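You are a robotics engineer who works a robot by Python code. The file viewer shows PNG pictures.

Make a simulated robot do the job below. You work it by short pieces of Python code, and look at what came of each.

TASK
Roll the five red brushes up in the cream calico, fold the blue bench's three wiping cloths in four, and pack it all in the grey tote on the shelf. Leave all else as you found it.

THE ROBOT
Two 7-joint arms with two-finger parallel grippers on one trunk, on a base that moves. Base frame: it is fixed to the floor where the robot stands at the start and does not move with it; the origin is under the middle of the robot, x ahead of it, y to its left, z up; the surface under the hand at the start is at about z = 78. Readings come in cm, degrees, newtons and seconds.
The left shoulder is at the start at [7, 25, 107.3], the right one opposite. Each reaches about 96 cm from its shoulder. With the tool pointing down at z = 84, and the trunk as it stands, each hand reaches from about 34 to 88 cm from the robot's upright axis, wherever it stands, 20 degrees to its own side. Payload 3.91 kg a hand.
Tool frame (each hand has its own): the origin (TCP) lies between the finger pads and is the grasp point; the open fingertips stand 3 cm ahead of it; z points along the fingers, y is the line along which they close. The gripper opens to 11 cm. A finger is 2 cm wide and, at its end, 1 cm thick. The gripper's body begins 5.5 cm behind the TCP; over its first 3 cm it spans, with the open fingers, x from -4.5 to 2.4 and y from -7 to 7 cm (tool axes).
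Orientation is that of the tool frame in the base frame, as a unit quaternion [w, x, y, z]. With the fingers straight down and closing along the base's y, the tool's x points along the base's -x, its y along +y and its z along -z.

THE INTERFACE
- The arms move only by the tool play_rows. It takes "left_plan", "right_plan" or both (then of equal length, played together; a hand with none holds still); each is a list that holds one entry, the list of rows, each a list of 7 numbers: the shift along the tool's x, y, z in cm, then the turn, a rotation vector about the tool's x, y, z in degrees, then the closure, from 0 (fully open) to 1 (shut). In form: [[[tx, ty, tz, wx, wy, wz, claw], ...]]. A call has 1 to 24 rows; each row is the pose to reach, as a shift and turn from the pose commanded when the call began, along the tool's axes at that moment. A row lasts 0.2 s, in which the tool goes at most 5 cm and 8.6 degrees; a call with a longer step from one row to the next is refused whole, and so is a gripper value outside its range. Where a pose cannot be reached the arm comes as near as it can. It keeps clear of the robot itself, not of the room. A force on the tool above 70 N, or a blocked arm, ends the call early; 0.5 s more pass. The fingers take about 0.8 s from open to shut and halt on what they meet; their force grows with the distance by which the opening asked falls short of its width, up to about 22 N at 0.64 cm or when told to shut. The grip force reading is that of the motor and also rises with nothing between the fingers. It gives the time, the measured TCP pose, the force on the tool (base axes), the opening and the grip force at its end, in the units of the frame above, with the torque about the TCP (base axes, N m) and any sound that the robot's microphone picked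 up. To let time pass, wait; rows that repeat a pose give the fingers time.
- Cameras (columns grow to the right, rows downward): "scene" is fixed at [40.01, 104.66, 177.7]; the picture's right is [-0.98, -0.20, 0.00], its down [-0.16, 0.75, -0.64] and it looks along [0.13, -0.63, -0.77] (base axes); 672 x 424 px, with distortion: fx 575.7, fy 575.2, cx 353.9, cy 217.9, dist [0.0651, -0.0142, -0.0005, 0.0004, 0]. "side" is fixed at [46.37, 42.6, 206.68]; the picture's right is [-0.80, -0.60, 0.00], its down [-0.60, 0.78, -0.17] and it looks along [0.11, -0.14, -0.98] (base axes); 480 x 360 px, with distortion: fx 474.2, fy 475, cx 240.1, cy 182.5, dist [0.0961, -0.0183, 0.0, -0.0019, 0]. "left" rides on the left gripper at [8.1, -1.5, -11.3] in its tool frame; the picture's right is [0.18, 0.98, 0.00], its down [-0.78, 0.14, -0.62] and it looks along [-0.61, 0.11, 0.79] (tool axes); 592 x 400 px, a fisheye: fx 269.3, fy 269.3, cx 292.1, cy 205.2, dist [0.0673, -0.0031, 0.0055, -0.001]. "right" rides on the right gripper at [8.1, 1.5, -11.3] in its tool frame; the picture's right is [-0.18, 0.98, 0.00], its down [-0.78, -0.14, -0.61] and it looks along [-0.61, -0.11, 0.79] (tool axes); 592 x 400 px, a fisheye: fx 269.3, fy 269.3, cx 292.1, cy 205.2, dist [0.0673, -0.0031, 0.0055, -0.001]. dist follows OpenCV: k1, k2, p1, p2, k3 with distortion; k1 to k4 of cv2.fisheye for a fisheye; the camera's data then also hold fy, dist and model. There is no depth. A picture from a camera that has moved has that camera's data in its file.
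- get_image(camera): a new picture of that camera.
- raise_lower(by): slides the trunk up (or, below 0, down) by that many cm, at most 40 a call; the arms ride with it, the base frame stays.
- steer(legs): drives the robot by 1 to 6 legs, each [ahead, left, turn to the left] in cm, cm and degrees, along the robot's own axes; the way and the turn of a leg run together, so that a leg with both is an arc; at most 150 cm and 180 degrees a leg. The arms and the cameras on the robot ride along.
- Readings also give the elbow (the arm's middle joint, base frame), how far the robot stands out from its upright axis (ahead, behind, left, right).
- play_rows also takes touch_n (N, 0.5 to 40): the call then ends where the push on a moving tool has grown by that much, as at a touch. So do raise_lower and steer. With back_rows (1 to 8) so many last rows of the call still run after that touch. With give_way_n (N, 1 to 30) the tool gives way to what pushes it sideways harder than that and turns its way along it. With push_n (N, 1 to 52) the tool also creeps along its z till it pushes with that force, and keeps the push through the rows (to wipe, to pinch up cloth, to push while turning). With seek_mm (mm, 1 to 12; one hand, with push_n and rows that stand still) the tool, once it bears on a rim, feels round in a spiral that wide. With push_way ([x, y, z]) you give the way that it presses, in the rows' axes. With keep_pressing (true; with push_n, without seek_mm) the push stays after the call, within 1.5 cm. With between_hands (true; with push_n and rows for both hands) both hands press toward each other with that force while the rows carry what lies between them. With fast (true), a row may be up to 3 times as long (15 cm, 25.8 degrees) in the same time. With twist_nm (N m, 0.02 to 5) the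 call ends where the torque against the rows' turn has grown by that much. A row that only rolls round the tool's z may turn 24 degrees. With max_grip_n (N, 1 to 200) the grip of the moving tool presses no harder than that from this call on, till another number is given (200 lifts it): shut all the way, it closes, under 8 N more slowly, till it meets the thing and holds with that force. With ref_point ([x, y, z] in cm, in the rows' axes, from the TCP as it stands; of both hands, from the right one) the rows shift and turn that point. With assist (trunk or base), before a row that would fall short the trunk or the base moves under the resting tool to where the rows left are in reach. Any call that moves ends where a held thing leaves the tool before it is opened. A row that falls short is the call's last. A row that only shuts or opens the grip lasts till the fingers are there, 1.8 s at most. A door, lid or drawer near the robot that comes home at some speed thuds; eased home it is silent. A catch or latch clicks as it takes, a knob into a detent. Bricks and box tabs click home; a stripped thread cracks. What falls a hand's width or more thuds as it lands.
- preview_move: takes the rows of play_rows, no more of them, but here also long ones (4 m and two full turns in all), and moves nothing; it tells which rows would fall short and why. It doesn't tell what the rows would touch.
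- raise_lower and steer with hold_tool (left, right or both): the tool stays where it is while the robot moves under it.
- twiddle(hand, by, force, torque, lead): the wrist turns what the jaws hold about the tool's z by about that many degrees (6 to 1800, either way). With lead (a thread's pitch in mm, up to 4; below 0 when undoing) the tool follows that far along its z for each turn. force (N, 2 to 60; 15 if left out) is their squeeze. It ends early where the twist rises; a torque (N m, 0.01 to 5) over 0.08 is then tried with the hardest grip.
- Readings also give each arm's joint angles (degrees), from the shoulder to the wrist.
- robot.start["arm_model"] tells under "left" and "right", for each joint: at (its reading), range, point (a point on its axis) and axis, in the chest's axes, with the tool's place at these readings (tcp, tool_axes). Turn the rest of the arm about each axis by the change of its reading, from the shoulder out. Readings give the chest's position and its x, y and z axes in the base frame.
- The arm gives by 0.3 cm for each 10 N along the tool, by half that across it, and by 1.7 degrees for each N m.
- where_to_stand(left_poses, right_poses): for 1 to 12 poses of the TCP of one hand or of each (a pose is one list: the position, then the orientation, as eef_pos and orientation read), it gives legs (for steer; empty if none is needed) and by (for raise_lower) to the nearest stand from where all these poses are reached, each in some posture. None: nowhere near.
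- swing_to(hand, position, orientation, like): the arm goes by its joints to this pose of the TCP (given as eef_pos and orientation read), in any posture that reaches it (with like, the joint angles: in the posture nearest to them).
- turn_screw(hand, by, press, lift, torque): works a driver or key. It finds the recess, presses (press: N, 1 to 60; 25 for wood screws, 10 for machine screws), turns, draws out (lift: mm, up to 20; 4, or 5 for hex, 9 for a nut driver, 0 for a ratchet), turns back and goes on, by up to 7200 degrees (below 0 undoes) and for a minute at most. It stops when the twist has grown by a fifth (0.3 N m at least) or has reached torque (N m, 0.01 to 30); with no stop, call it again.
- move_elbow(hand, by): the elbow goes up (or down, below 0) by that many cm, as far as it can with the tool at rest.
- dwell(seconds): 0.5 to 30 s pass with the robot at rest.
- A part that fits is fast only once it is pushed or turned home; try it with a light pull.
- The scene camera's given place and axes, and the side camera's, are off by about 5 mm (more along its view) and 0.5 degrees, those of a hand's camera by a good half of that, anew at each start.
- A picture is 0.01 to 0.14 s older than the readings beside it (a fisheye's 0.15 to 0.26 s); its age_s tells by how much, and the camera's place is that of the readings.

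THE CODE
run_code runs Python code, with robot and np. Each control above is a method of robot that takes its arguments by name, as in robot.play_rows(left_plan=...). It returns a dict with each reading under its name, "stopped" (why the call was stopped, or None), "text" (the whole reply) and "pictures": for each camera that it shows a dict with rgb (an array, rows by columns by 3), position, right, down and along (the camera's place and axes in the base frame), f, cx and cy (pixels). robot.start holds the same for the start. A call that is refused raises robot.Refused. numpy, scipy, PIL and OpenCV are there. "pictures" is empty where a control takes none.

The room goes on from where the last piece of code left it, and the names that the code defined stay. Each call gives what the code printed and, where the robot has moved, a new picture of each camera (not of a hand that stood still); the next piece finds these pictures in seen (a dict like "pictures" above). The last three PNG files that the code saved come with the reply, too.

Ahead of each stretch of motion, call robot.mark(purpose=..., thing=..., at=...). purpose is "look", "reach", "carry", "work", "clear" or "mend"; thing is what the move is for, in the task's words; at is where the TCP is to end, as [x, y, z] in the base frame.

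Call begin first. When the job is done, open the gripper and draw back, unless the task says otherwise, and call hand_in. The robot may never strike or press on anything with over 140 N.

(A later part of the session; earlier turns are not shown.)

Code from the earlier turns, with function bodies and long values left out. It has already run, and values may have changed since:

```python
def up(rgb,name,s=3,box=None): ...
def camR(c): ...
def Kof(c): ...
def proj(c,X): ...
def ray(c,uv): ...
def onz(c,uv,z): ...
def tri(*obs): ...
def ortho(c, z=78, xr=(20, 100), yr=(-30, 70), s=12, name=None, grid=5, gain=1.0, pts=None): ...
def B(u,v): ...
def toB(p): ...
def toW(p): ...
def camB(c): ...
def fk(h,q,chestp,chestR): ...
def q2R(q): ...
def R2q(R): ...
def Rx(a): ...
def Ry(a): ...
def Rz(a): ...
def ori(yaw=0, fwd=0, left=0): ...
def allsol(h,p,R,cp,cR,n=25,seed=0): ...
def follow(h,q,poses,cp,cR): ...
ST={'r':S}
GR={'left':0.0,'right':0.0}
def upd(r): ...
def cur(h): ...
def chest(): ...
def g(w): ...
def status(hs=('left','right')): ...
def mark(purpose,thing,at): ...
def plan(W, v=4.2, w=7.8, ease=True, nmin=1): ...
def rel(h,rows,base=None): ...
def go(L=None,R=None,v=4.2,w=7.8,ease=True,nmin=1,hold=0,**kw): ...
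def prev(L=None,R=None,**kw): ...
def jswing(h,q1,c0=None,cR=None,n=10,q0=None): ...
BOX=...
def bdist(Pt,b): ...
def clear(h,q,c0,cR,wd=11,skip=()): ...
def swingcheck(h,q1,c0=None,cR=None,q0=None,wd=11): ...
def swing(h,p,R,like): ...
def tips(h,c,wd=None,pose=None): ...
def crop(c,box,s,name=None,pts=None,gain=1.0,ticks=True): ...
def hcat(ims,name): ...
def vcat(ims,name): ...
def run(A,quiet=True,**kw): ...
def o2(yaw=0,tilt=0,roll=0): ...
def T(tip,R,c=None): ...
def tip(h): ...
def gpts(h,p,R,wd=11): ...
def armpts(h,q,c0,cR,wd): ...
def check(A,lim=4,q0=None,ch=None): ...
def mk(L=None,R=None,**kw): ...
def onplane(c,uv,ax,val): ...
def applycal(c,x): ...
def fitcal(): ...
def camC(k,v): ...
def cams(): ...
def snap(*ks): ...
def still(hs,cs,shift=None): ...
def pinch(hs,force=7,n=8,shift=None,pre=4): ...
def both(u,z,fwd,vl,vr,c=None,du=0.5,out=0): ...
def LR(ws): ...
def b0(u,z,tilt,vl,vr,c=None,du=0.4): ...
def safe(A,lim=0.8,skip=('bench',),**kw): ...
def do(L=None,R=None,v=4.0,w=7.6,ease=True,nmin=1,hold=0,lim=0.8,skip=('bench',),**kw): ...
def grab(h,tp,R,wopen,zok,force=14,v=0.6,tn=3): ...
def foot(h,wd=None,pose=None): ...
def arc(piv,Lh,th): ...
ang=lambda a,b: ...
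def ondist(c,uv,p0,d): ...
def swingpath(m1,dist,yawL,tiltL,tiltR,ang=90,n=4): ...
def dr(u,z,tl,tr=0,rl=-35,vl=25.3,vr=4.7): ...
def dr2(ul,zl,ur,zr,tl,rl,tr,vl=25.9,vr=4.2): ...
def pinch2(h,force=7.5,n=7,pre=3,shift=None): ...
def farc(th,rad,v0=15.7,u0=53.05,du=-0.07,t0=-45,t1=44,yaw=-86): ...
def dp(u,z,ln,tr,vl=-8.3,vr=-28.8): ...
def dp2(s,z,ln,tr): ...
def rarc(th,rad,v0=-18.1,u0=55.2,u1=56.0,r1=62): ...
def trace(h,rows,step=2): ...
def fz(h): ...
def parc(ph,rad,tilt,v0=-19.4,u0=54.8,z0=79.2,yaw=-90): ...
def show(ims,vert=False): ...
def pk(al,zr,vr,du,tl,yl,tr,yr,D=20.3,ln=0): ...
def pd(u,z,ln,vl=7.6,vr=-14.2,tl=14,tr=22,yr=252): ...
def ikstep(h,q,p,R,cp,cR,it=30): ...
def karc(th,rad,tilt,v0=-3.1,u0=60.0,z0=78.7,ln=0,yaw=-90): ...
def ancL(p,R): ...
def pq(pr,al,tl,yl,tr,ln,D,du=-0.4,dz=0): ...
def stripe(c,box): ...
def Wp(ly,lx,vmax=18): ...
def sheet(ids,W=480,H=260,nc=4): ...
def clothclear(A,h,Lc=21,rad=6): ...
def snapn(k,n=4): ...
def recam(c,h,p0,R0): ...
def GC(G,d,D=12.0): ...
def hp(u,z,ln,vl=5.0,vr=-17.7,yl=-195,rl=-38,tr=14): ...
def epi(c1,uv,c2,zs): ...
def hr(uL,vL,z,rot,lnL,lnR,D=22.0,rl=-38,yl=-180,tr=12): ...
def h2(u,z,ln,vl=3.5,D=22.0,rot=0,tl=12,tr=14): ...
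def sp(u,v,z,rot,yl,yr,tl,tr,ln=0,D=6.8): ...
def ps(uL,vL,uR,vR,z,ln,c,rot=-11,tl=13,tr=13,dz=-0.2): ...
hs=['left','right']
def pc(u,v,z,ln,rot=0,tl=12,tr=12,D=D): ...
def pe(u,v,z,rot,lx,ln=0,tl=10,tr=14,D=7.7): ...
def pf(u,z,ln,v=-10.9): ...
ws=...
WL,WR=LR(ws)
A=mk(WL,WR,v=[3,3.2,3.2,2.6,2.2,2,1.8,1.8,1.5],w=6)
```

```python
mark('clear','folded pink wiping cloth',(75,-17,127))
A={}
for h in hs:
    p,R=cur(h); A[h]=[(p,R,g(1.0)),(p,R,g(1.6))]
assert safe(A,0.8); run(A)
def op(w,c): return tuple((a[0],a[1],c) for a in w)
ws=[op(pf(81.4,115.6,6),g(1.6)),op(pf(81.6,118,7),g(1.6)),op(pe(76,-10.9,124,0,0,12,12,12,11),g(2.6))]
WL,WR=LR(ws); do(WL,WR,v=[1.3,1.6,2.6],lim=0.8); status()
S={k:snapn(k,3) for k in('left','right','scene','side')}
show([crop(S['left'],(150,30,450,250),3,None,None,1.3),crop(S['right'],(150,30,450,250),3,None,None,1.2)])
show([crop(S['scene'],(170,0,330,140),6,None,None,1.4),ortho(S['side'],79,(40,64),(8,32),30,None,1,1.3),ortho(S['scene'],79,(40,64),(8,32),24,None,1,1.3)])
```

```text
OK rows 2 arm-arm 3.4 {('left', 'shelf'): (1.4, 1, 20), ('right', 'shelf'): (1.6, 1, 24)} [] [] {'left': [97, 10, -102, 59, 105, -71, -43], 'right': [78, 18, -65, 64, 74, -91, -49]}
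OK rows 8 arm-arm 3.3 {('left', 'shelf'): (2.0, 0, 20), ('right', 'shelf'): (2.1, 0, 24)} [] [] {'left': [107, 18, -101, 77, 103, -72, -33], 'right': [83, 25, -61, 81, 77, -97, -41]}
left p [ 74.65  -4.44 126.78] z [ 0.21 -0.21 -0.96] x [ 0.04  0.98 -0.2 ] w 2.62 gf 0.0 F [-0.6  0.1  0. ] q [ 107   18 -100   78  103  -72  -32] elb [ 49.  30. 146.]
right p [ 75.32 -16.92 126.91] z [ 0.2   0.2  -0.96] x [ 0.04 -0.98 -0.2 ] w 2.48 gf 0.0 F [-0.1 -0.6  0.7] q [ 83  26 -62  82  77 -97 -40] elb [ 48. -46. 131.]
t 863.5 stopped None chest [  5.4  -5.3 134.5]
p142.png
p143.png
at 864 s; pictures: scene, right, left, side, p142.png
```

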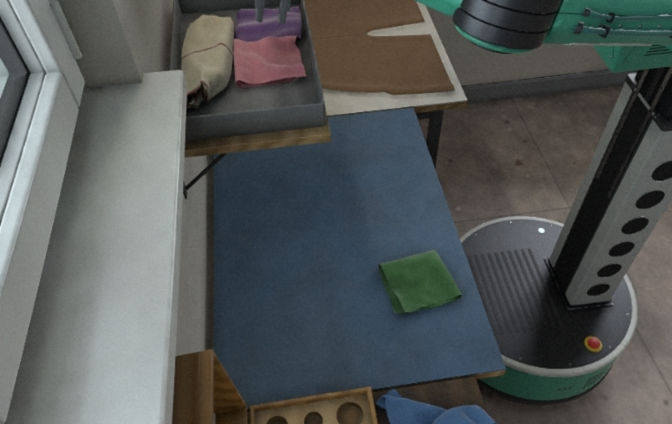

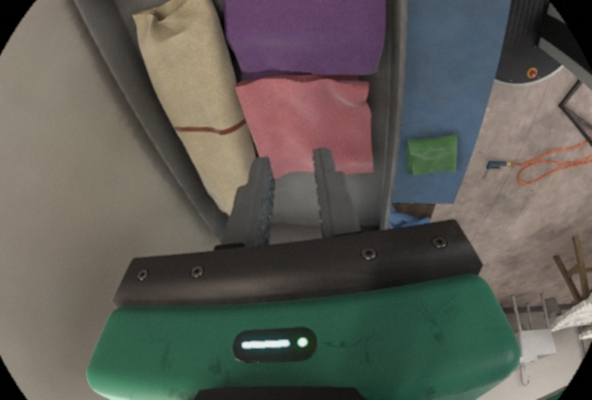

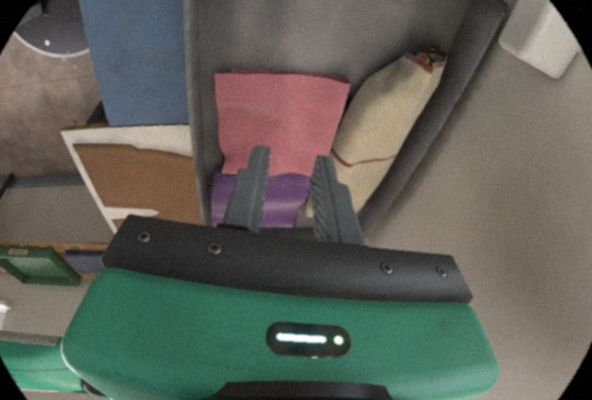

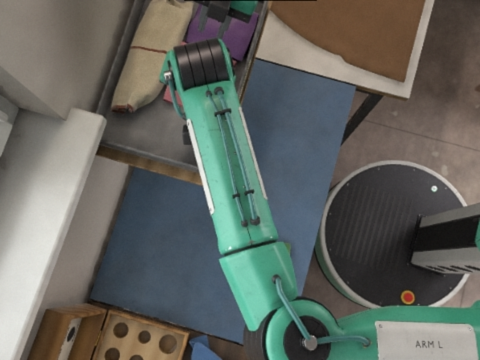

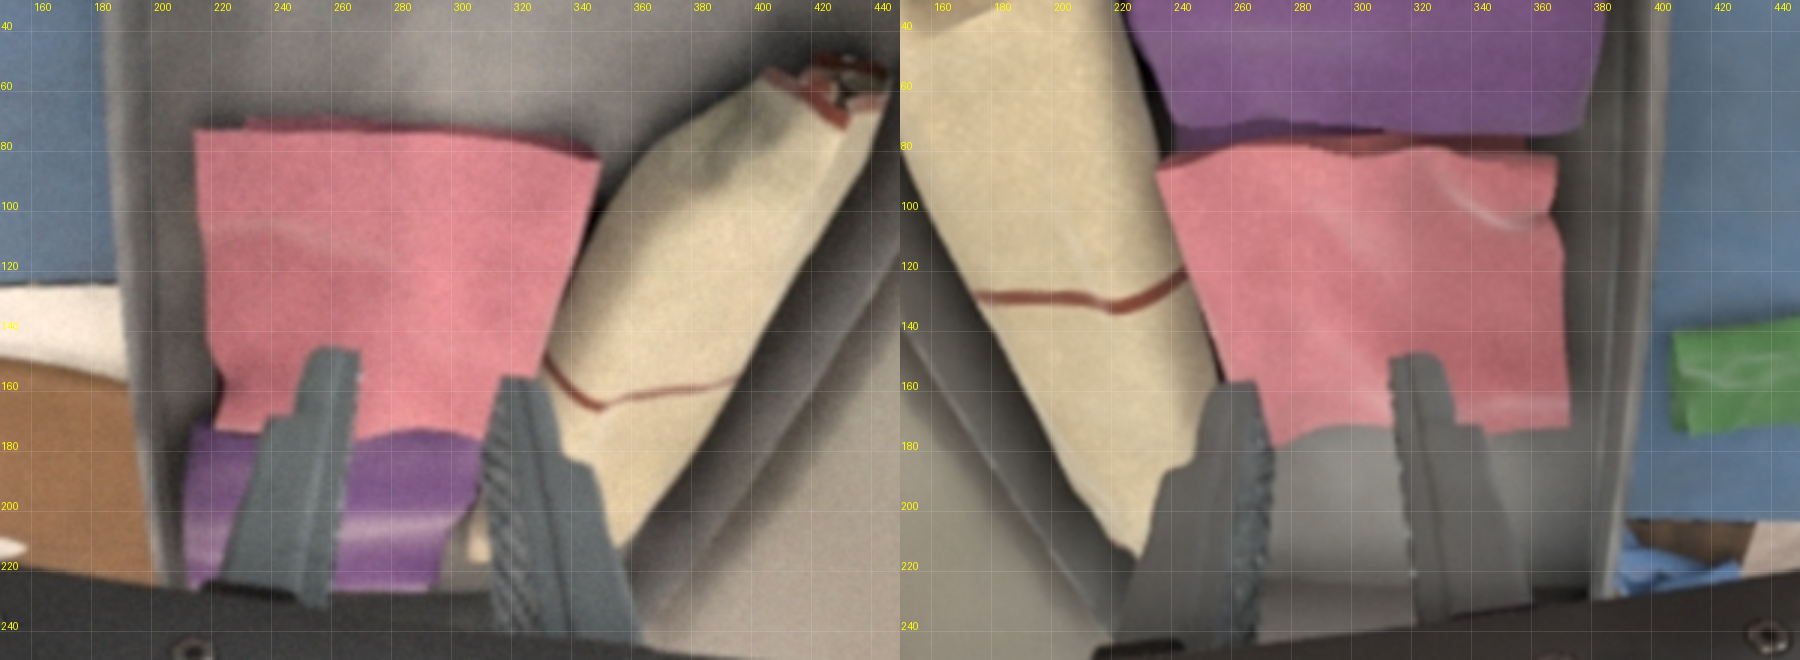

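View /workdir/runs/start0/p143.png

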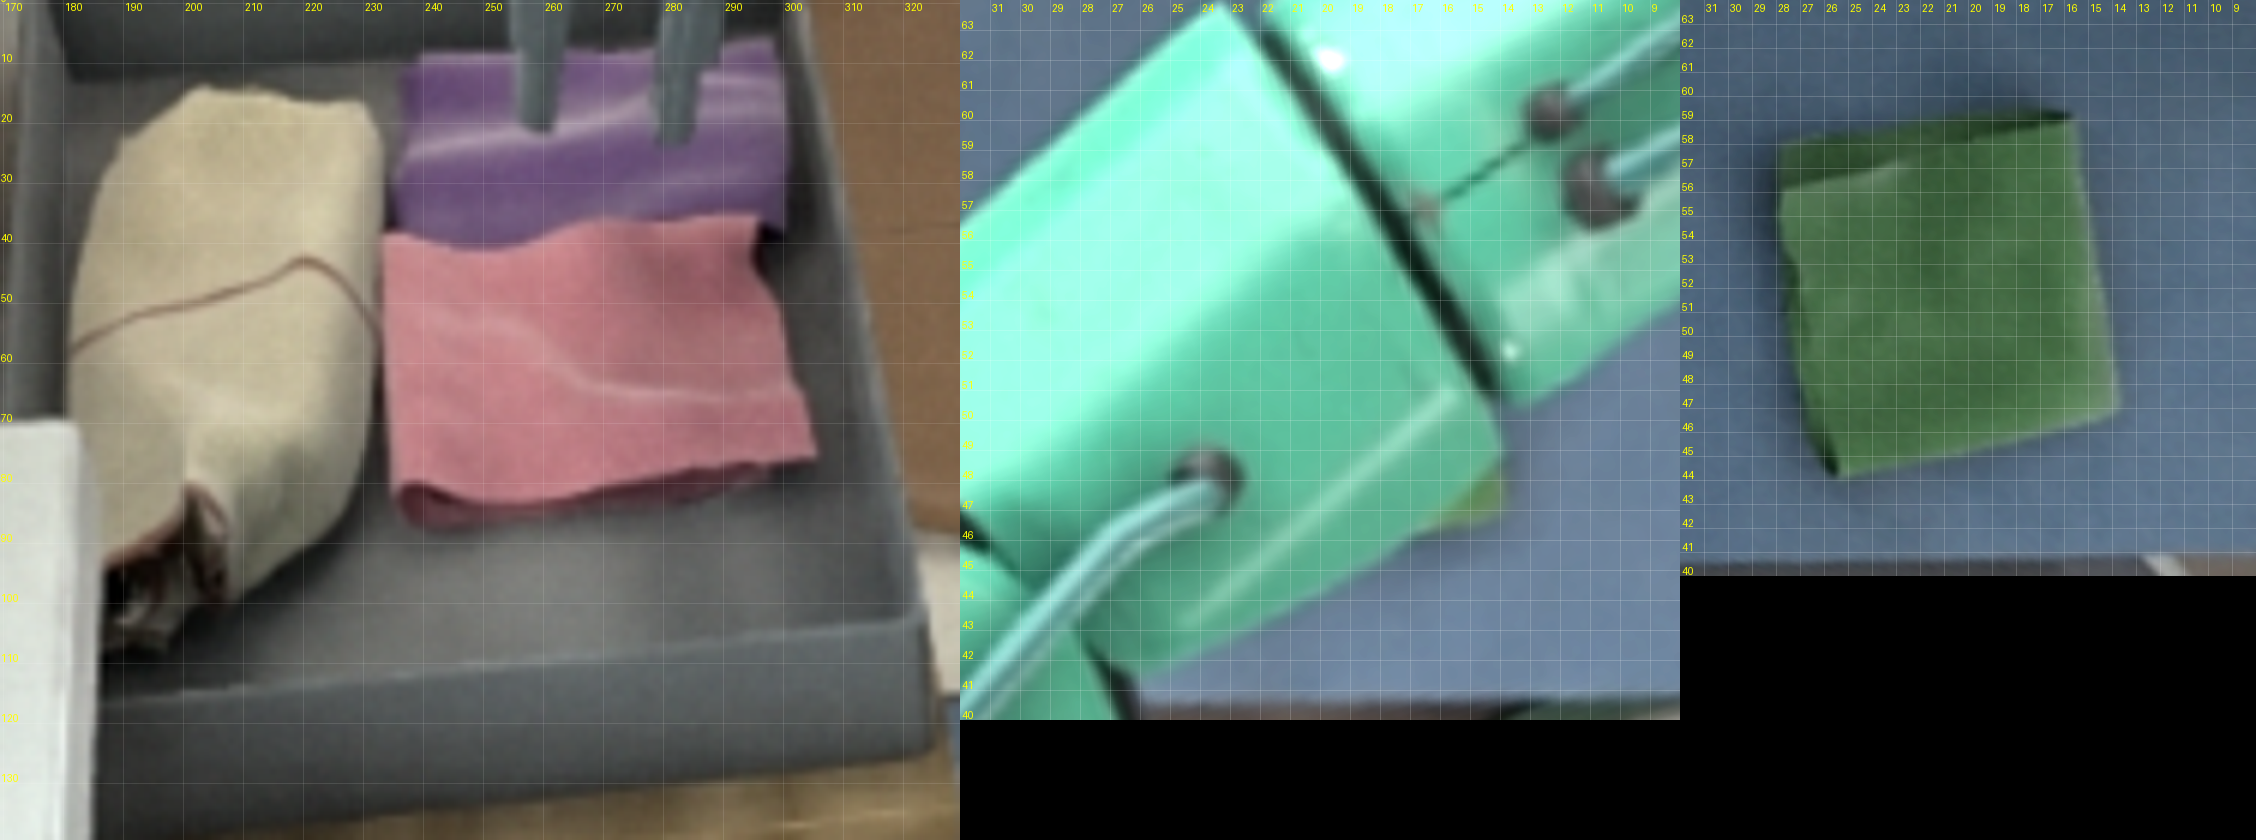

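```python
Rg=Rz(9)@Rx(4)@o2(0,0)
WL=[T((62,3,123.5),Ry(-12)@Rx(-8)@o2(-62,0),g(3.2)),T((54.5,12,110),Ry(-8)@o2(-28,0),g(3.6)),T((52.5,15.6,90),Ry(-2)@o2(2,0),g(3.6)),T((52.45,16.0,81.6),Rg,g(3.6))]
WR=[T((63,-21,124),Ry(-12)@Rx(8)@o2(78,0),g(4)),T((54,-26,120),Ry(-6)@o2(60,0),g(6)),T((50,-28,116),o2(48,0),g(8)),T((49,-28.5,115),o2(45,0),g(8))]
A=mk(WL,WR,v=[3.8,4,4,2.6],w=7.6)
if safe(A,1.2):
    mark('reach','folded green wiping cloth',(52.5,15.8,84.6))
    run(A); status()
    S={k:snapn(k,3) for k in('left','scene')}
    show([ortho(S['left'],78.8,(42,63),(10,31),36,None,1,1.3),crop(S['left'],(200,0,520,250),3,None,None,1.3)])
```

```text
OK rows 19 arm-arm 8.0 {} [] [] {'left': [79, 36, -126, 103, 68, -55, 86], 'right': [71, 53, -63, 128, 88, -106, 27]}
left p [52.35 15.69 84.59] z [-0.01  0.07 -1.  ] x [-0.99 -0.16  0.  ] w 3.53 gf 0.2 F [-0.5  0.1  0.3] q [  77   37 -123  103   67  -58   86] elb [ 44.  43. 126.]
right p [ 48.9  -28.42 117.97] z [-0. -0. -1.] x [-0.71 -0.71  0.  ] w 7.98 gf 0.0 F [-0.  -0.3  0. ] q [  80   56  -74  129   90 -100   27] elb [ 35. -62. 131.]
t 867.9 stopped None chest [  5.1  -5.3 134.5]
p144.png
at 868 s; pictures: scene, right, left, side, p144.png
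```

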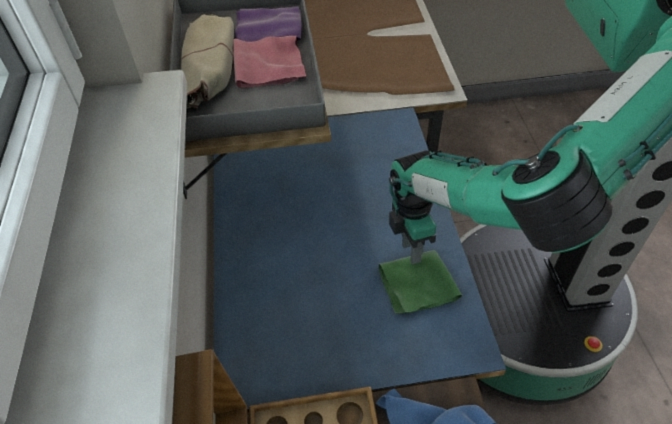

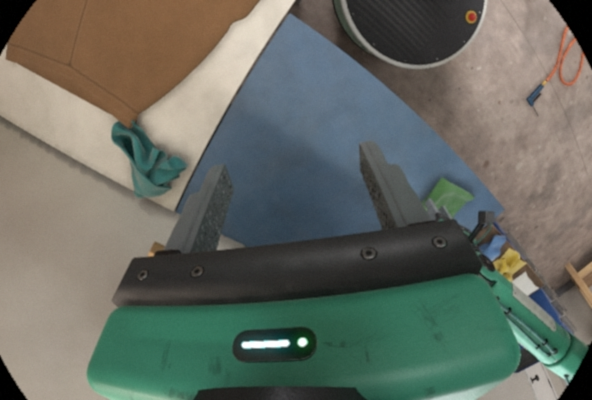

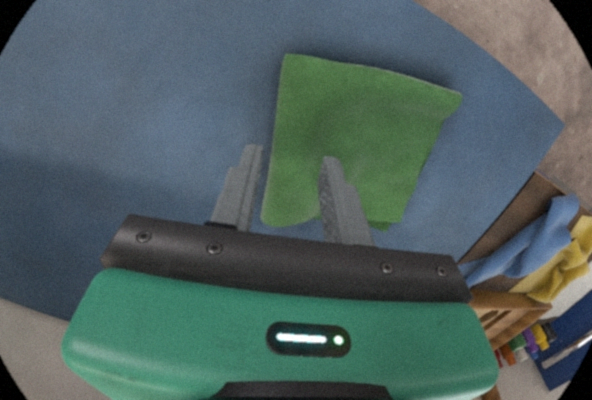

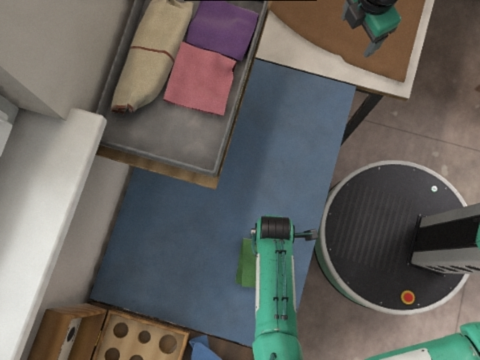

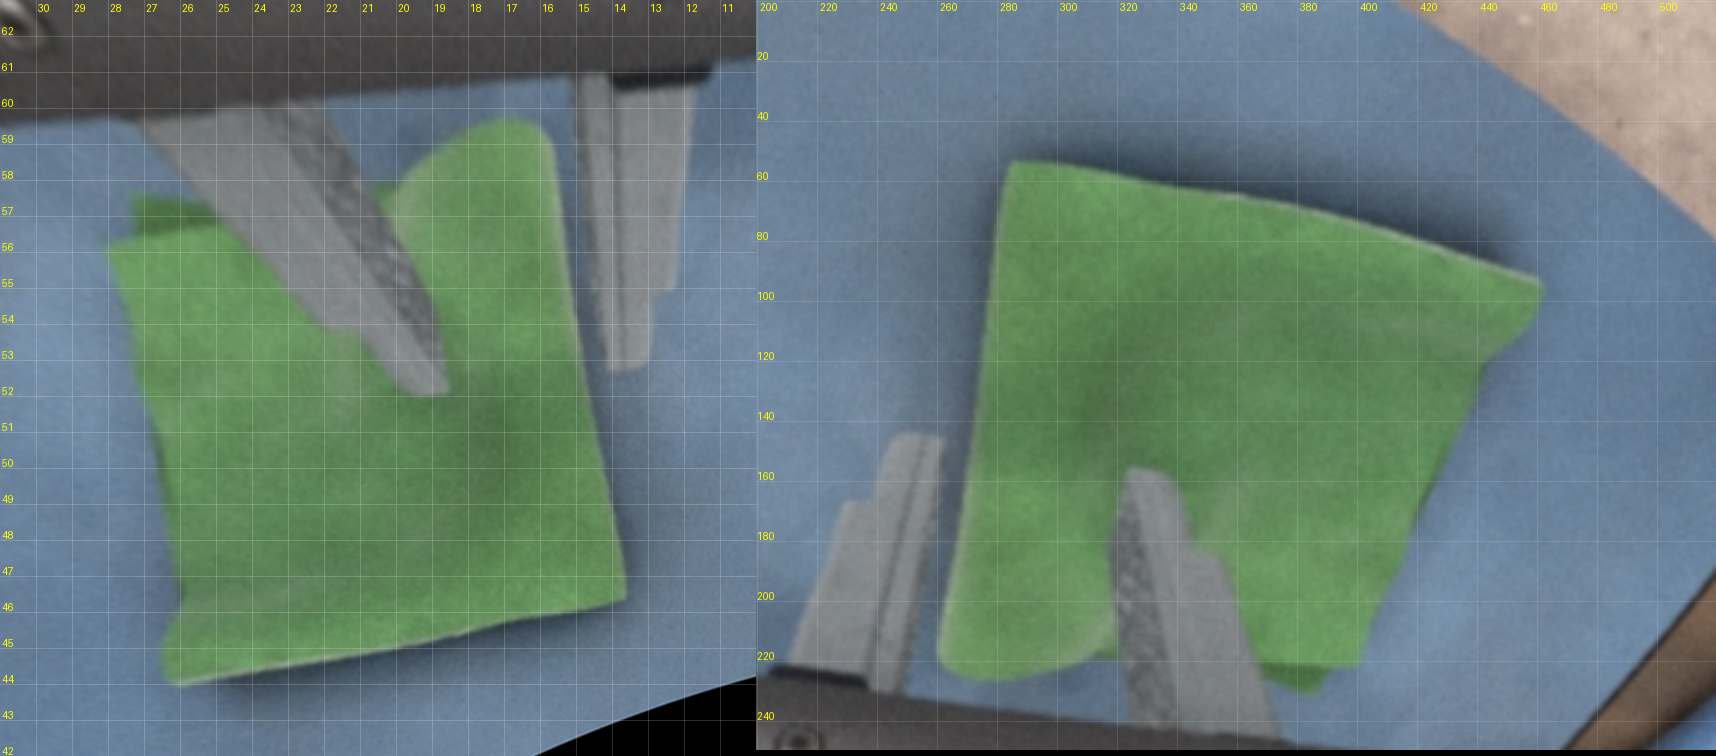

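```python
mark('reach','folded green wiping cloth',(51.8,16.7,81.3))
do(L=[T((51.95,15.95,78.8),Rg,g(3.6))],v=1.3,lim=0.8)
hs1=['left']; f0=fz('left')
cs={'left':[(GR['left'],0)]*4+[(GR['left']+(1-GR['left'])*k/5,k/5) for k in range(1,6)]+[(1.0,1)]}
run(still(hs1,cs,{'left':(-0.16,1.0,0)}),push_n=6.5+f0,max_grip_n=200); status(['left'])
S1=snapn('left',3)
if ST['r']['left_grip_force']<18:
    run(still(hs1,{'left':[(g(0.4),0),(g(0.1),0),(1.0,0),(1.0,0)]}),push_n=5+f0,max_grip_n=200); status(['left'])
S={k:snapn(k,3) for k in('left','scene')}
show([crop(S1,(220,30,480,250),3,None,None,1.3),crop(S['left'],(220,30,480,250),3,None,None,1.3),crop(S['scene'],(370,235,470,320),6,None,None,1.4)])
```

```text
OK rows 4 arm-arm 35.6 {} [] [] {'left': [74, 36, -124, 99, 65, -55, 86]}
left p [51.92 16.61 81.1 ] z [-0.01  0.07 -1.  ] x [-0.99 -0.15 -0.  ] w 0.88 gf 21.0 F [-0.  -2.7  6.7] q [  74   37 -124  100   64  -54   86] elb [ 43.  42. 124.]
t 871.4 stopped None chest [  5.1  -5.4 134.5]
p145.png
at 871 s; pictures: scene, left, side
```

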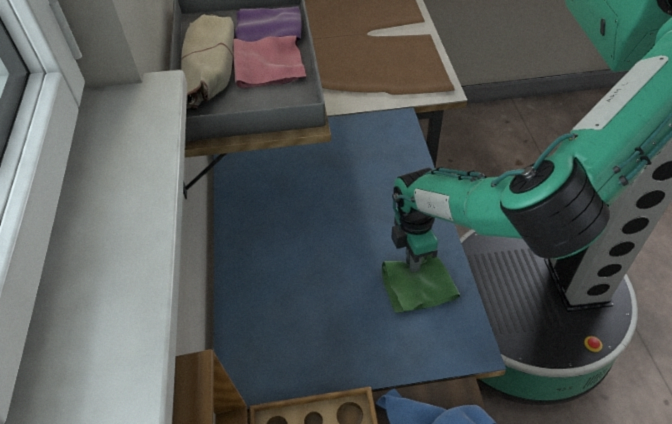

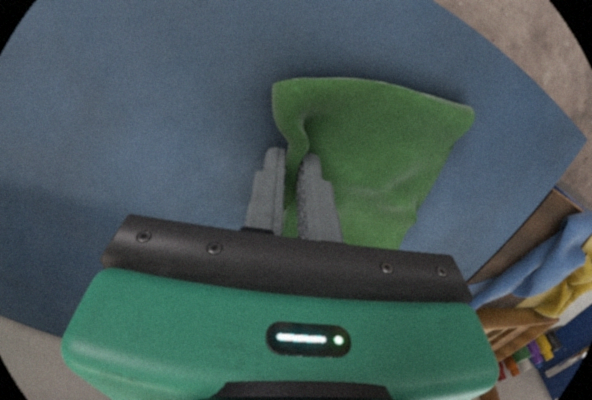

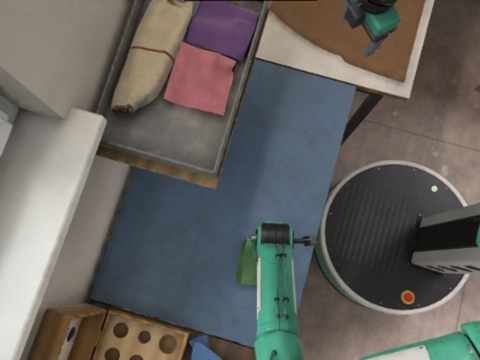

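```python
mark('carry','folded green wiping cloth into the grey tote',(54,22,97))
do(L=[T((51.7,17.6,81.5),Rg,1.0),T((51.5,20.5,87.5),Rz(7)@Rx(2)@o2(0,0),1.0),T((54,21.5,94.5),o2(3,0),1.0)],v=2.2,lim=0.8); status(['left'])
S={k:snapn(k,3) for k in('left','scene')}
show([crop(S['left'],(200,20,420,250),3.3,None,None,1.3),crop(S['scene'],(370,180,480,300),6.3,None,None,1.4)])
```

```text
OK rows 10 arm-arm 37.0 {} [] [] {'left': [92, 52, -122, 113, 78, -62, 67]}
left p [53.98 21.64 97.32] z [-0.01  0.   -1.  ] x [-1.   -0.05  0.01] w 0.76 gf 18.2 F [-0.3 -0.6 -0.2] q [  92   52 -122  114   78  -62   68] elb [ 38.  50. 134.]
t 873.8 stopped None chest [  5.1  -5.2 134.3]
p146.png
at 875 s; pictures: scene, left, side, p146.png
```

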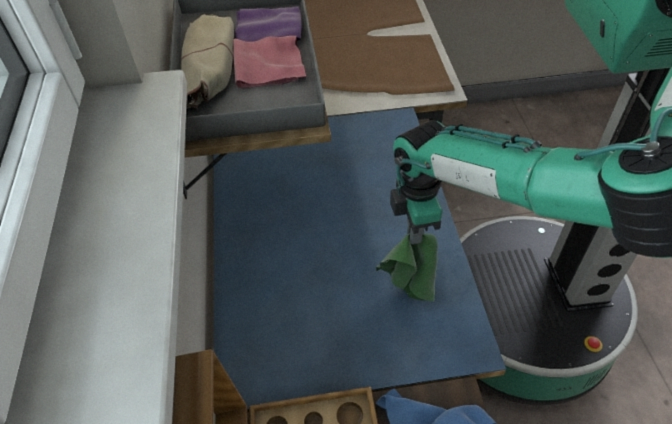

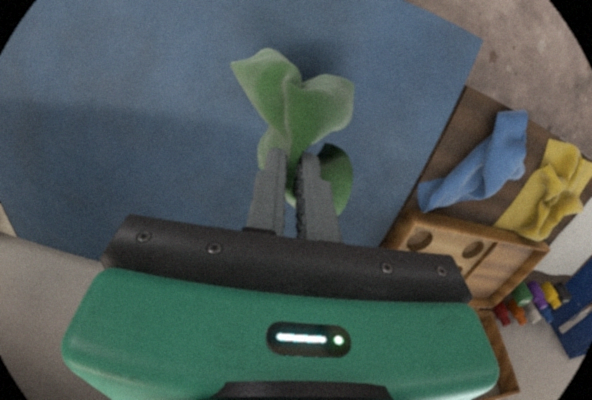

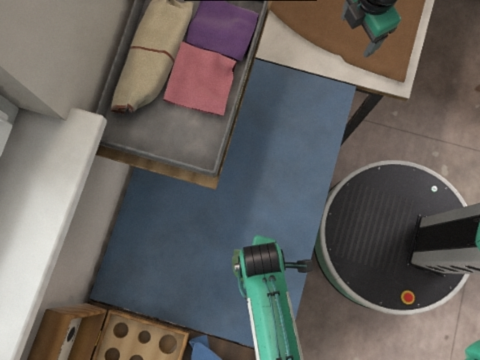

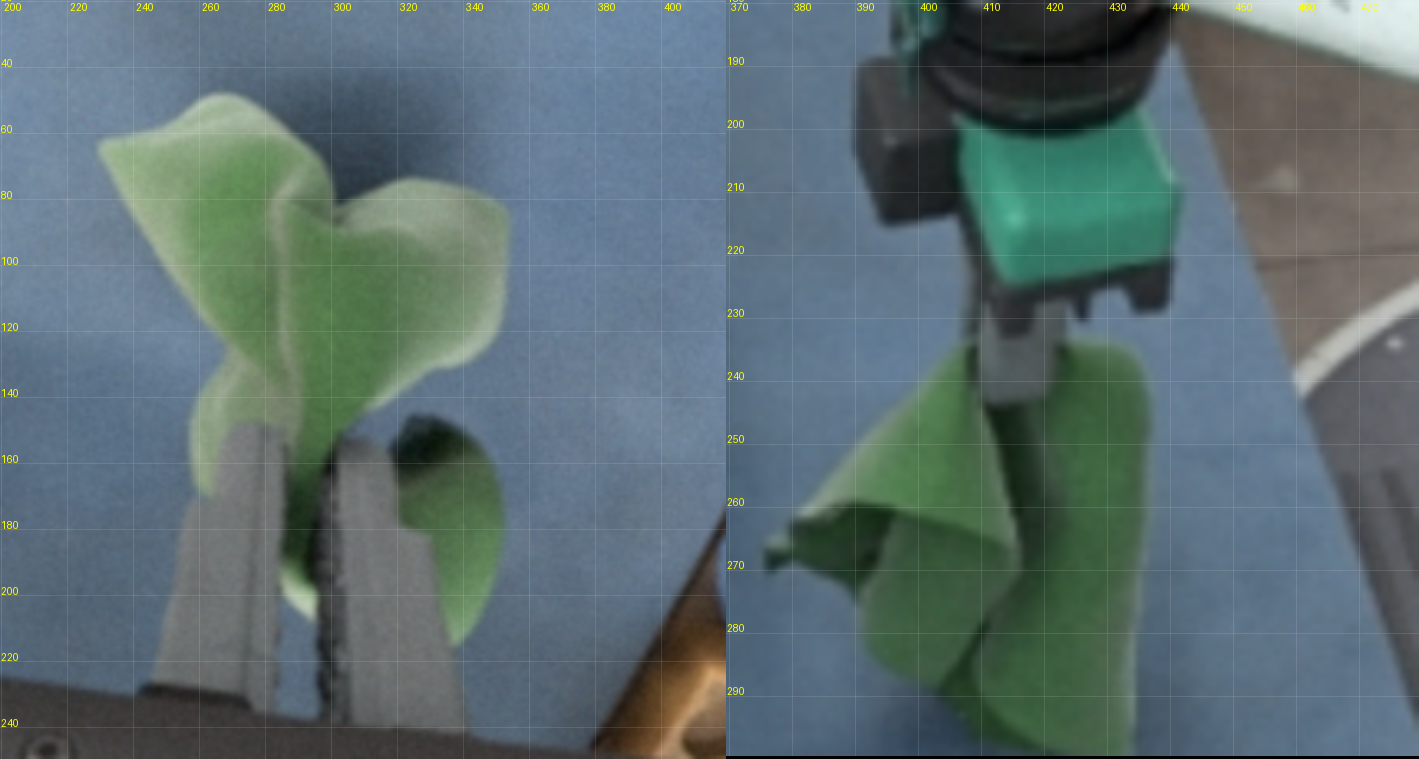

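```python
status(['left','right'])
```

```text
left p [53.98 21.64 97.32] z [-0.01  0.   -1.  ] x [-1.   -0.05  0.01] w 0.76 gf 18.2 F [-0.3 -0.6 -0.2] q [  92   52 -122  114   78  -62   68] elb [ 38.  50. 134.]
right p [ 48.94 -28.38 118.01] z [-0. -0. -1.] x [-0.71 -0.71  0.  ] w 7.98 gf 0.0 F [ 0.2 -0.2  0.4] q [  80   56  -74  129   91 -100   27] elb [ 35. -62. 131.]
t 873.8 stopped None chest [  5.1  -5.2 134.3]
at 875 s; pictures: none, as the robot has not moved
```

```python
S={k:snapn(k,4) for k in('scene','side','left','right')}
show([crop(S['scene'],(0,0,672,424),1.5,None,None,1.2,False),crop(S['side'],(0,0,480,360),1.75,None,None,1.2,False)])
show([crop(S['left'],(0,0,592,400),1.5,None,None,1.2,False),crop(S['right'],(0,0,592,400),1.5,None,None,1.2,False)])
print(proj(S['scene'],tip('left')),proj(S['side'],tip('left')),proj(S['right'],tip('left')))
print(BOX)
for k in S: print(k,S[k]['position'])
```

```text
p147.png
p148.png
[414.37 237.9 ] [259.18 263.65] [464.47 254.11]
{'bench': ((40.7, -33.5, 74), (94, 42.5, 78)), 'shelf': ((66.8, -36, 109.4), (95, 10.4, 111.8)), 'wall': ((94, -200, 0), (120, 200, 300)), 'sill': ((88.4, 5.2, 119), (120, 120, 123.5)), 'brown': ((46, 43, 70), (95, 110, 82.5)), 'lid': ((85, 43, 78), (95, 84, 106)), 'white': ((26, -130, 72), (95, -33.6, 79)), 'brL0': ((88, 3, 97), (95, 9, 110)), 'brR0': ((88, -33, 97), (95, -25, 110)), 'brL1': ((83, 3, 102), (95, 9, 110)), 'brR1': ((83, -33, 102), (95, -25, 110)), 'brL2': ((78, 3, 106), (95, 9, 110)), 'brR2': ((78, -33, 106), (95, -25, 110)), 'toteF': ((67.6, -32, 112), (69.2, 8.8, 116.5)), 'toteB': ((92.6, -32, 112), (94, 8.8, 116.5)), 'toteL': ((67.6, 7.7, 112), (94, 8.8, 116.5)), 'toteR': ((67.6, -32, 112), (94, -30.6, 116.5))}
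scene [ 73.22  84.79 177.28]
side [ 59.19  24.02 206.66]
left [ 45.96  19.76 108.58]
right [ 42.22 -33.03 129.29]
at 875 s; pictures: p147.png, p148.png
```

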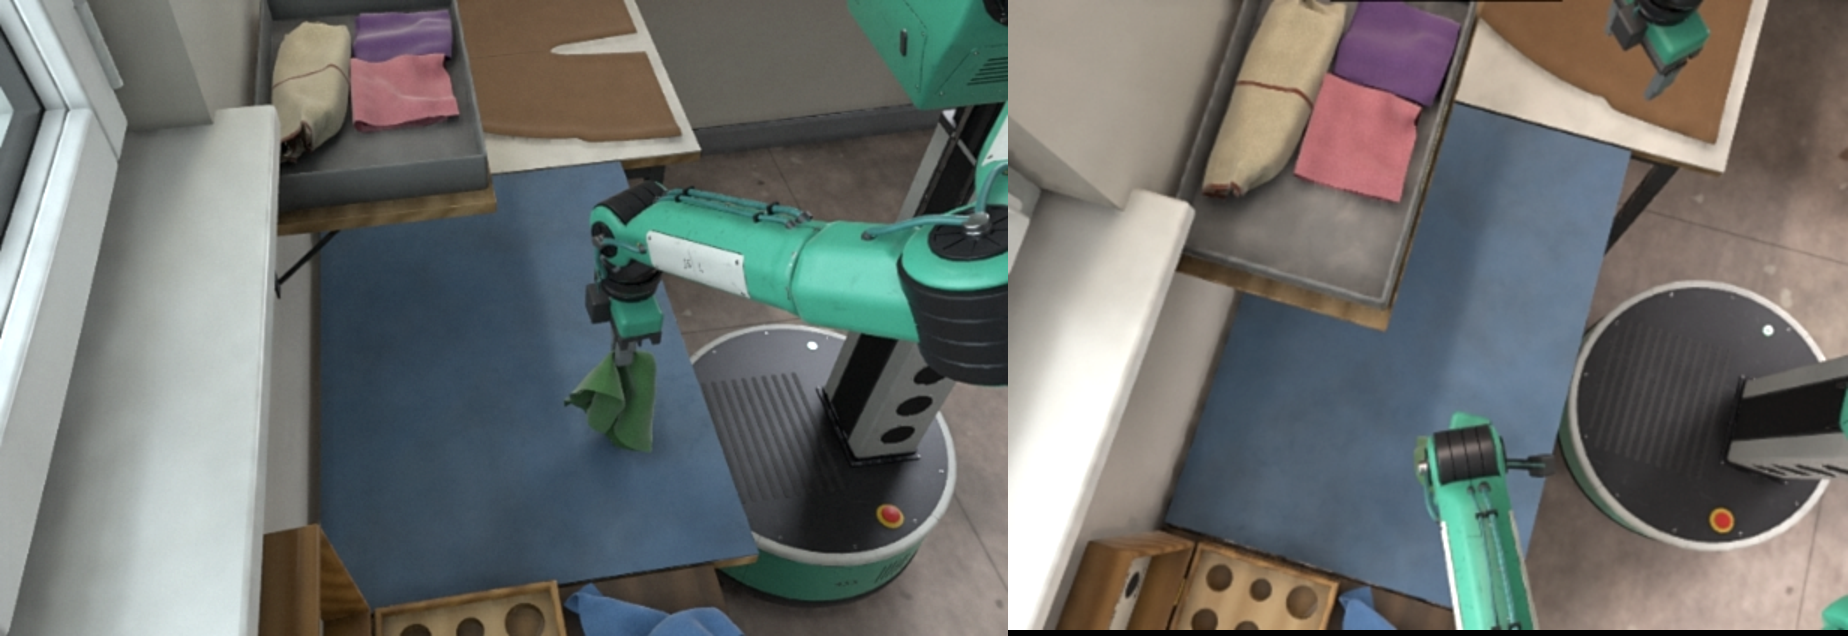

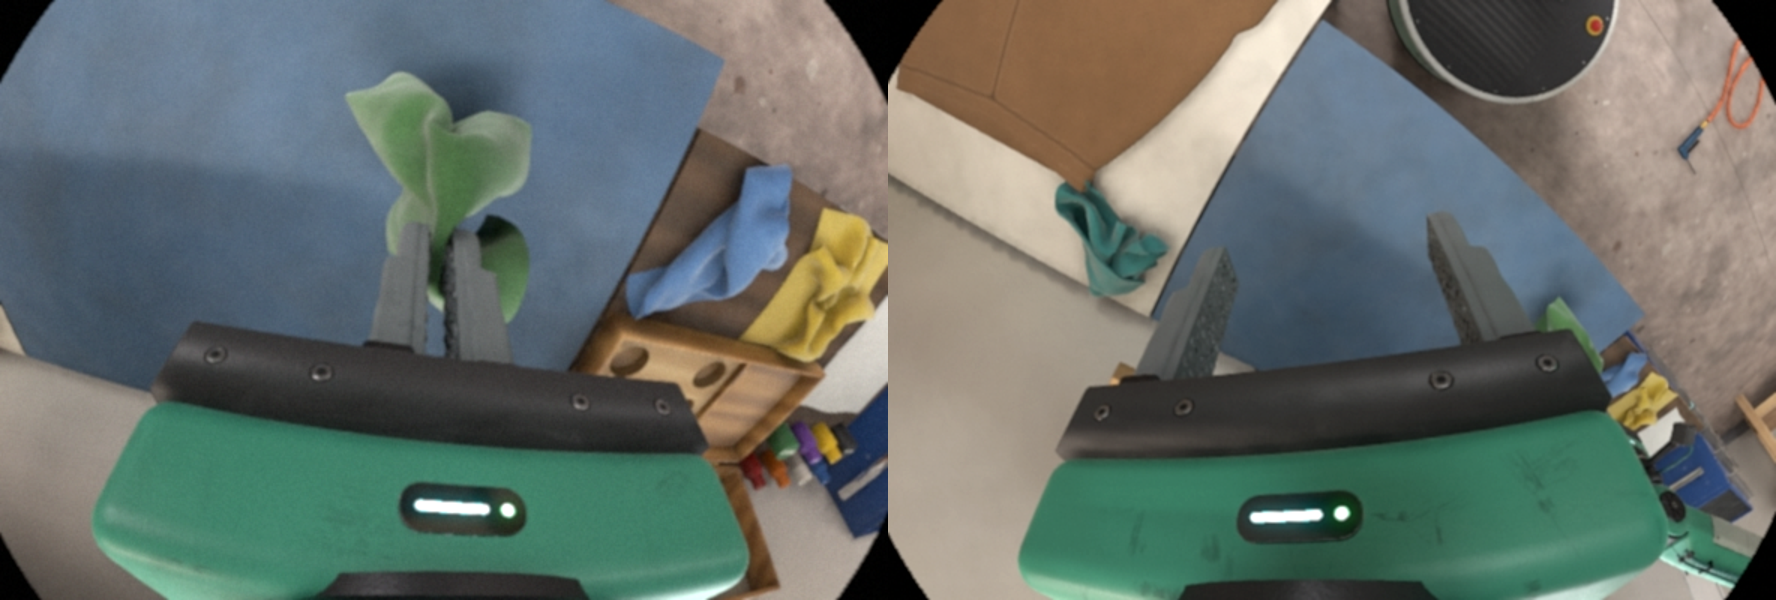

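```python
S['scene']=snapn('scene',10); S['left']=snapn('left',8)
show([crop(S['scene'],(365,215,455,315),9,None,None,1.6),crop(S['left'],(220,35,370,225),4.7,None,None,1.1)])
```

```text
p149.png
at 875 s; pictures: p149.png
```

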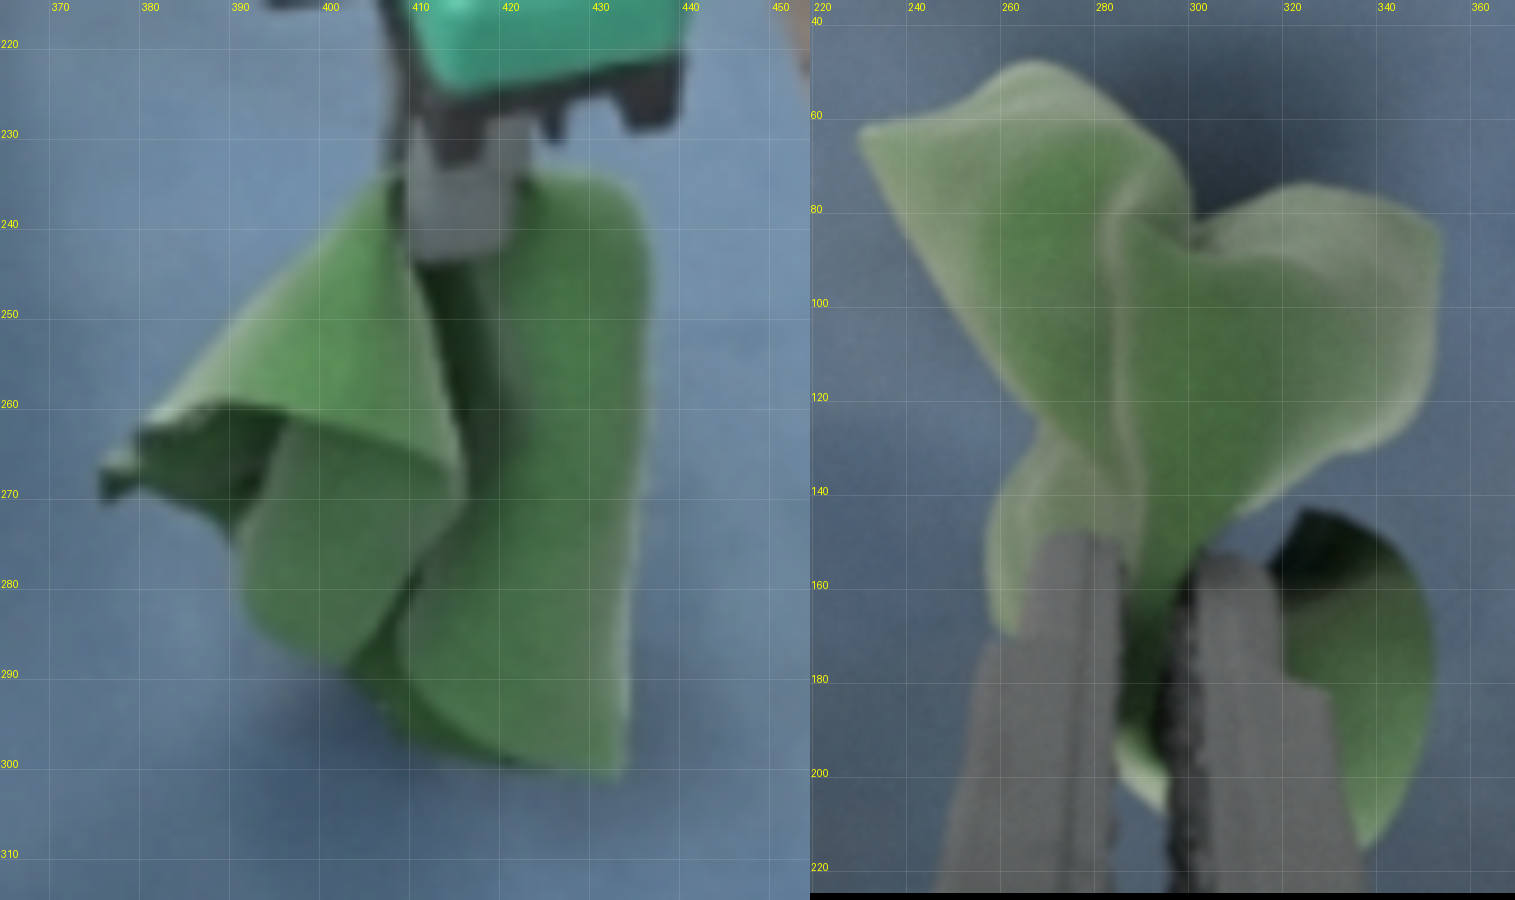

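```python
sc,lf=S['scene'],S['left']
tp=tip('left'); print(tp)
def epi(ca,uv,cb,zs):
    out=[]
    for z in zs:
        P=onz(ca,uv,z); out.append((z,P.round(1).tolist(),proj(cb,P).round().tolist(),round(float(np.linalg.norm(P-tp)),1)))
    return out
for uv in [(433.5,301),(415.5,266),(376,268),(402,289),(391,283),(435,236),(389,259),(409,285)]:
    print('scene',uv)
    for o in epi(sc,uv,lf,[94,92,90,88,86,84,82,80]): print('   ',o)
for uv in [(230,63),(265,48),(353,83),(325,143),(337,215),(283,80)]:
    print('left',uv)
    for o in epi(lf,uv,sc,[94,92,90,88,86,84,82,80]): print('   ',o)
```

```text
[53.96 21.65 94.32]
scene (433.5, 301)
    (94, [53.5, 35.1, 94.0], [465.0, 200.0], 13.5)
    (92, [53.0, 33.9, 92.0], [445.0, 178.0], 12.5)
    (90, [52.6, 32.7, 90.0], [426.0, 157.0], 12.0)
    (88, [52.1, 31.5, 88.0], [408.0, 138.0], 11.9)
    (86, [51.6, 30.3, 86.0], [391.0, 121.0], 12.3)
    (84, [51.1, 29.1, 84.0], [375.0, 106.0], 13.1)
    (82, [50.7, 27.9, 82.0], [360.0, 92.0], 14.2)
    (80, [50.2, 26.8, 80.0], [347.0, 80.0], 15.7)
scene (415.5, 266)
    (94, [55.0, 27.6, 94.0], [372.0, 197.0], 6.1)
    (92, [54.6, 26.3, 92.0], [351.0, 172.0], 5.2)
    (90, [54.1, 24.9, 90.0], [331.0, 151.0], 5.4)
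    (88, [53.7, 23.5, 88.0], [314.0, 132.0], 6.6)
    (86, [53.2, 22.1, 86.0], [298.0, 115.0], 8.4)
    (84, [52.8, 20.8, 84.0], [284.0, 100.0], 10.4)
    (82, [52.4, 19.4, 82.0], [272.0, 88.0], 12.6)
    (80, [51.9, 18.0, 80.0], [261.0, 77.0], 14.9)
scene (376, 268)
    (94, [62.0, 27.0, 94.0], [332.0, 261.0], 9.6)
    (92, [61.7, 25.7, 92.0], [316.0, 240.0], 9.0)
    (90, [61.4, 24.3, 90.0], [300.0, 220.0], 9.0)
    (88, [61.1, 22.9, 88.0], [286.0, 202.0], 9.6)
    (86, [60.9, 21.5, 86.0], [274.0, 185.0], 10.8)
    (84, [60.6, 20.1, 84.0], [262.0, 170.0], 12.4)
    (82, [60.3, 18.7, 82.0], [252.0, 157.0], 14.2)
    (80, [60.1, 17.3, 80.0], [243.0, 145.0], 16.2)
scene (402, 289)
    (94, [58.3, 32.0, 94.0], [404.0, 239.0], 11.2)
    (92, [57.9, 30.7, 92.0], [386.0, 217.0], 10.2)
    (90, [57.6, 29.5, 90.0], [369.0, 197.0], 9.6)
    (88, [57.2, 28.2, 88.0], [353.0, 179.0], 9.7)
    (86, [56.8, 26.9, 86.0], [338.0, 162.0], 10.3)
    (84, [56.5, 25.7, 84.0], [324.0, 146.0], 11.4)
    (82, [56.1, 24.4, 82.0], [312.0, 133.0], 12.8)
    (80, [55.8, 23.1, 80.0], [300.0, 120.0], 14.5)
scene (391, 283)
    (94, [59.9, 30.5, 94.0], [380.0, 251.0], 10.7)
    (92, [59.6, 29.2, 92.0], [362.0, 229.0], 9.7)
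    (90, [59.3, 27.9, 90.0], [346.0, 209.0], 9.3)
    (88, [59.0, 26.6, 88.0], [331.0, 191.0], 9.5)
    (86, [58.6, 25.3, 86.0], [317.0, 174.0], 10.2)
    (84, [58.3, 24.0, 84.0], [304.0, 159.0], 11.4)
    (82, [58.0, 22.7, 82.0], [292.0, 145.0], 13.0)
    (80, [57.7, 21.4, 80.0], [281.0, 133.0], 14.8)
scene (435, 236)
    (94, [50.1, 21.5, 94.0], [305.0, 106.0], 3.9)
    (92, [49.5, 20.0, 92.0], [281.0, 82.0], 5.3)
    (90, [48.9, 18.5, 90.0], [261.0, 63.0], 7.3)
    (88, [48.4, 17.0, 88.0], [245.0, 48.0], 9.6)
    (86, [47.8, 15.4, 86.0], [231.0, 36.0], 12.1)
    (84, [47.3, 13.9, 84.0], [219.0, 25.0], 14.5)
    (82, [46.7, 12.4, 82.0], [209.0, 16.0], 17.0)
    (80, [46.2, 10.9, 80.0], [201.0, 9.0], 19.5)
scene (389, 259)
    (94, [59.3, 25.4, 94.0], [324.0, 237.0], 6.6)
    (92, [59.0, 24.0, 92.0], [306.0, 213.0], 6.0)
    (90, [58.7, 22.6, 90.0], [289.0, 192.0], 6.5)
    (88, [58.3, 21.2, 88.0], [274.0, 174.0], 7.7)
    (86, [58.0, 19.7, 86.0], [261.0, 157.0], 9.4)
    (84, [57.7, 18.3, 84.0], [250.0, 142.0], 11.5)
    (82, [57.3, 16.9, 82.0], [239.0, 129.0], 13.6)
    (80, [57.0, 15.5, 80.0], [230.0, 117.0], 15.9)
scene (409, 285)
    (94, [56.9, 31.4, 94.0], [405.0, 226.0], 10.2)
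    (92, [56.5, 30.1, 92.0], [386.0, 203.0], 9.1)
    (90, [56.1, 28.8, 90.0], [368.0, 182.0], 8.6)
    (88, [55.7, 27.5, 88.0], [351.0, 163.0], 8.8)
    (86, [55.4, 26.2, 86.0], [336.0, 146.0], 9.6)
    (84, [55.0, 25.0, 84.0], [322.0, 131.0], 10.9)
    (82, [54.6, 23.7, 82.0], [309.0, 118.0], 12.5)
    (80, [54.2, 22.4, 80.0], [297.0, 106.0], 14.3)
left (230, 63)
    (94, [48.6, 17.1, 94.0], [437.0, 217.0], 7.0)
    (92, [48.9, 16.8, 92.0], [434.0, 223.0], 7.4)
    (90, [49.3, 16.4, 90.0], [431.0, 228.0], 8.2)
    (88, [49.7, 16.1, 88.0], [428.0, 233.0], 9.5)
    (86, [50.0, 15.7, 86.0], [425.0, 238.0], 11.0)
    (84, [50.4, 15.4, 84.0], [422.0, 243.0], 12.6)
    (82, [50.7, 15.0, 82.0], [419.0, 248.0], 14.4)
    (80, [51.1, 14.6, 80.0], [416.0, 253.0], 16.2)
left (265, 48)
    (94, [47.5, 18.8, 94.0], [445.0, 223.0], 7.1)
    (92, [47.7, 18.7, 92.0], [443.0, 229.0], 7.3)
    (90, [47.9, 18.5, 90.0], [440.0, 236.0], 8.1)
    (88, [48.1, 18.4, 88.0], [438.0, 242.0], 9.2)
    (86, [48.3, 18.3, 86.0], [436.0, 247.0], 10.6)
    (84, [48.5, 18.1, 84.0], [434.0, 253.0], 12.2)
    (82, [48.7, 18.0, 82.0], [432.0, 258.0], 13.9)
    (80, [48.9, 17.9, 80.0], [430.0, 264.0], 15.6)
left (353, 83)
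    (94, [48.2, 23.7, 94.0], [448.0, 244.0], 6.2)
    (92, [48.5, 24.2, 92.0], [446.0, 253.0], 6.5)
    (90, [48.8, 24.8, 90.0], [444.0, 262.0], 7.5)
    (88, [49.1, 25.3, 88.0], [442.0, 271.0], 8.8)
    (86, [49.4, 25.9, 86.0], [440.0, 280.0], 10.4)
    (84, [49.7, 26.4, 84.0], [438.0, 288.0], 12.1)
    (82, [50.0, 26.9, 82.0], [436.0, 296.0], 14.0)
    (80, [50.3, 27.5, 80.0], [434.0, 304.0], 15.9)
left (325, 143)
    (94, [52.0, 23.2, 94.0], [427.0, 245.0], 2.6)
    (92, [52.8, 23.7, 92.0], [422.0, 254.0], 3.3)
    (90, [53.6, 24.2, 90.0], [417.0, 263.0], 5.0)
    (88, [54.4, 24.7, 88.0], [413.0, 272.0], 7.0)
    (86, [55.3, 25.2, 86.0], [408.0, 280.0], 9.1)
    (84, [56.1, 25.6, 84.0], [404.0, 289.0], 11.3)
    (82, [56.9, 26.1, 82.0], [400.0, 297.0], 13.4)
    (80, [57.7, 26.6, 80.0], [395.0, 305.0], 15.6)
left (337, 215)
    (94, [57.1, 25.7, 94.0], [402.0, 259.0], 5.1)
    (92, [58.6, 26.6, 92.0], [394.0, 270.0], 7.1)
    (90, [60.1, 27.4, 90.0], [386.0, 281.0], 9.4)
    (88, [61.6, 28.2, 88.0], [378.0, 292.0], 11.9)
    (86, [63.2, 29.0, 86.0], [370.0, 303.0], 14.4)
    (84, [64.7, 29.8, 84.0], [363.0, 313.0], 17.0)
    (82, [66.2, 30.6, 82.0], [355.0, 323.0], 19.6)
    (80, [67.7, 31.5, 80.0], [348.0, 334.0], 22.2)
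left (283, 80)
    (94, [48.9, 20.0, 94.0], [439.0, 229.0], 5.3)
    (92, [49.3, 20.1, 92.0], [436.0, 236.0], 5.4)
    (90, [49.7, 20.1, 90.0], [433.0, 243.0], 6.2)
    (88, [50.2, 20.2, 88.0], [430.0, 250.0], 7.5)
    (86, [50.6, 20.2, 86.0], [427.0, 256.0], 9.1)
    (84, [51.0, 20.2, 84.0], [424.0, 263.0], 10.8)
    (82, [51.4, 20.3, 82.0], [421.0, 269.0], 12.7)
    (80, [51.8, 20.3, 80.0], [419.0, 275.0], 14.5)
at 875 s; pictures: none, as the robot has not moved
```

```python
print(GR)
c=GR['left']
R0=o2(3,0)
W=[T((60,21.5,104),R0,c),T((71,20.5,117),Rx(8)@o2(0,0),c),T((78.5,17,120),Rx(18)@o2(0,0),c),T((78.5,12.5,118.8),Rx(28)@o2(0,0),c)]
A=mk(W,None,v=3.5); safe(A)
W2=W+[T((78.2,8,118.2),Rx(34)@o2(0,0),c),T((77.6,3.5,116.6),Rx(38)@o2(0,0),c),T((77,-0.5,115.2),Rx(38)@o2(0,0),c),T((76.8,-3,114.7),Rx(38)@o2(0,0),c)]
A2=mk(W2,None,v=3); safe(A2)
```

```text
{'left': 1.0, 'right': 0.2727272727272727}
OK rows 14 arm-arm 31.2 {} [] [] {'left': [106, 11, -117, 59, 96, -98, 43]}
OK rows 21 arm-arm 17.3 {('left', 'shelf'): (2.3, 20, 20), ('left', 'toteL'): (1.4, 15, 20)} [] [] {'left': [98, -14, -121, 37, 95, -105, 45]}
at 875 s; pictures: none, as the robot has not moved
```

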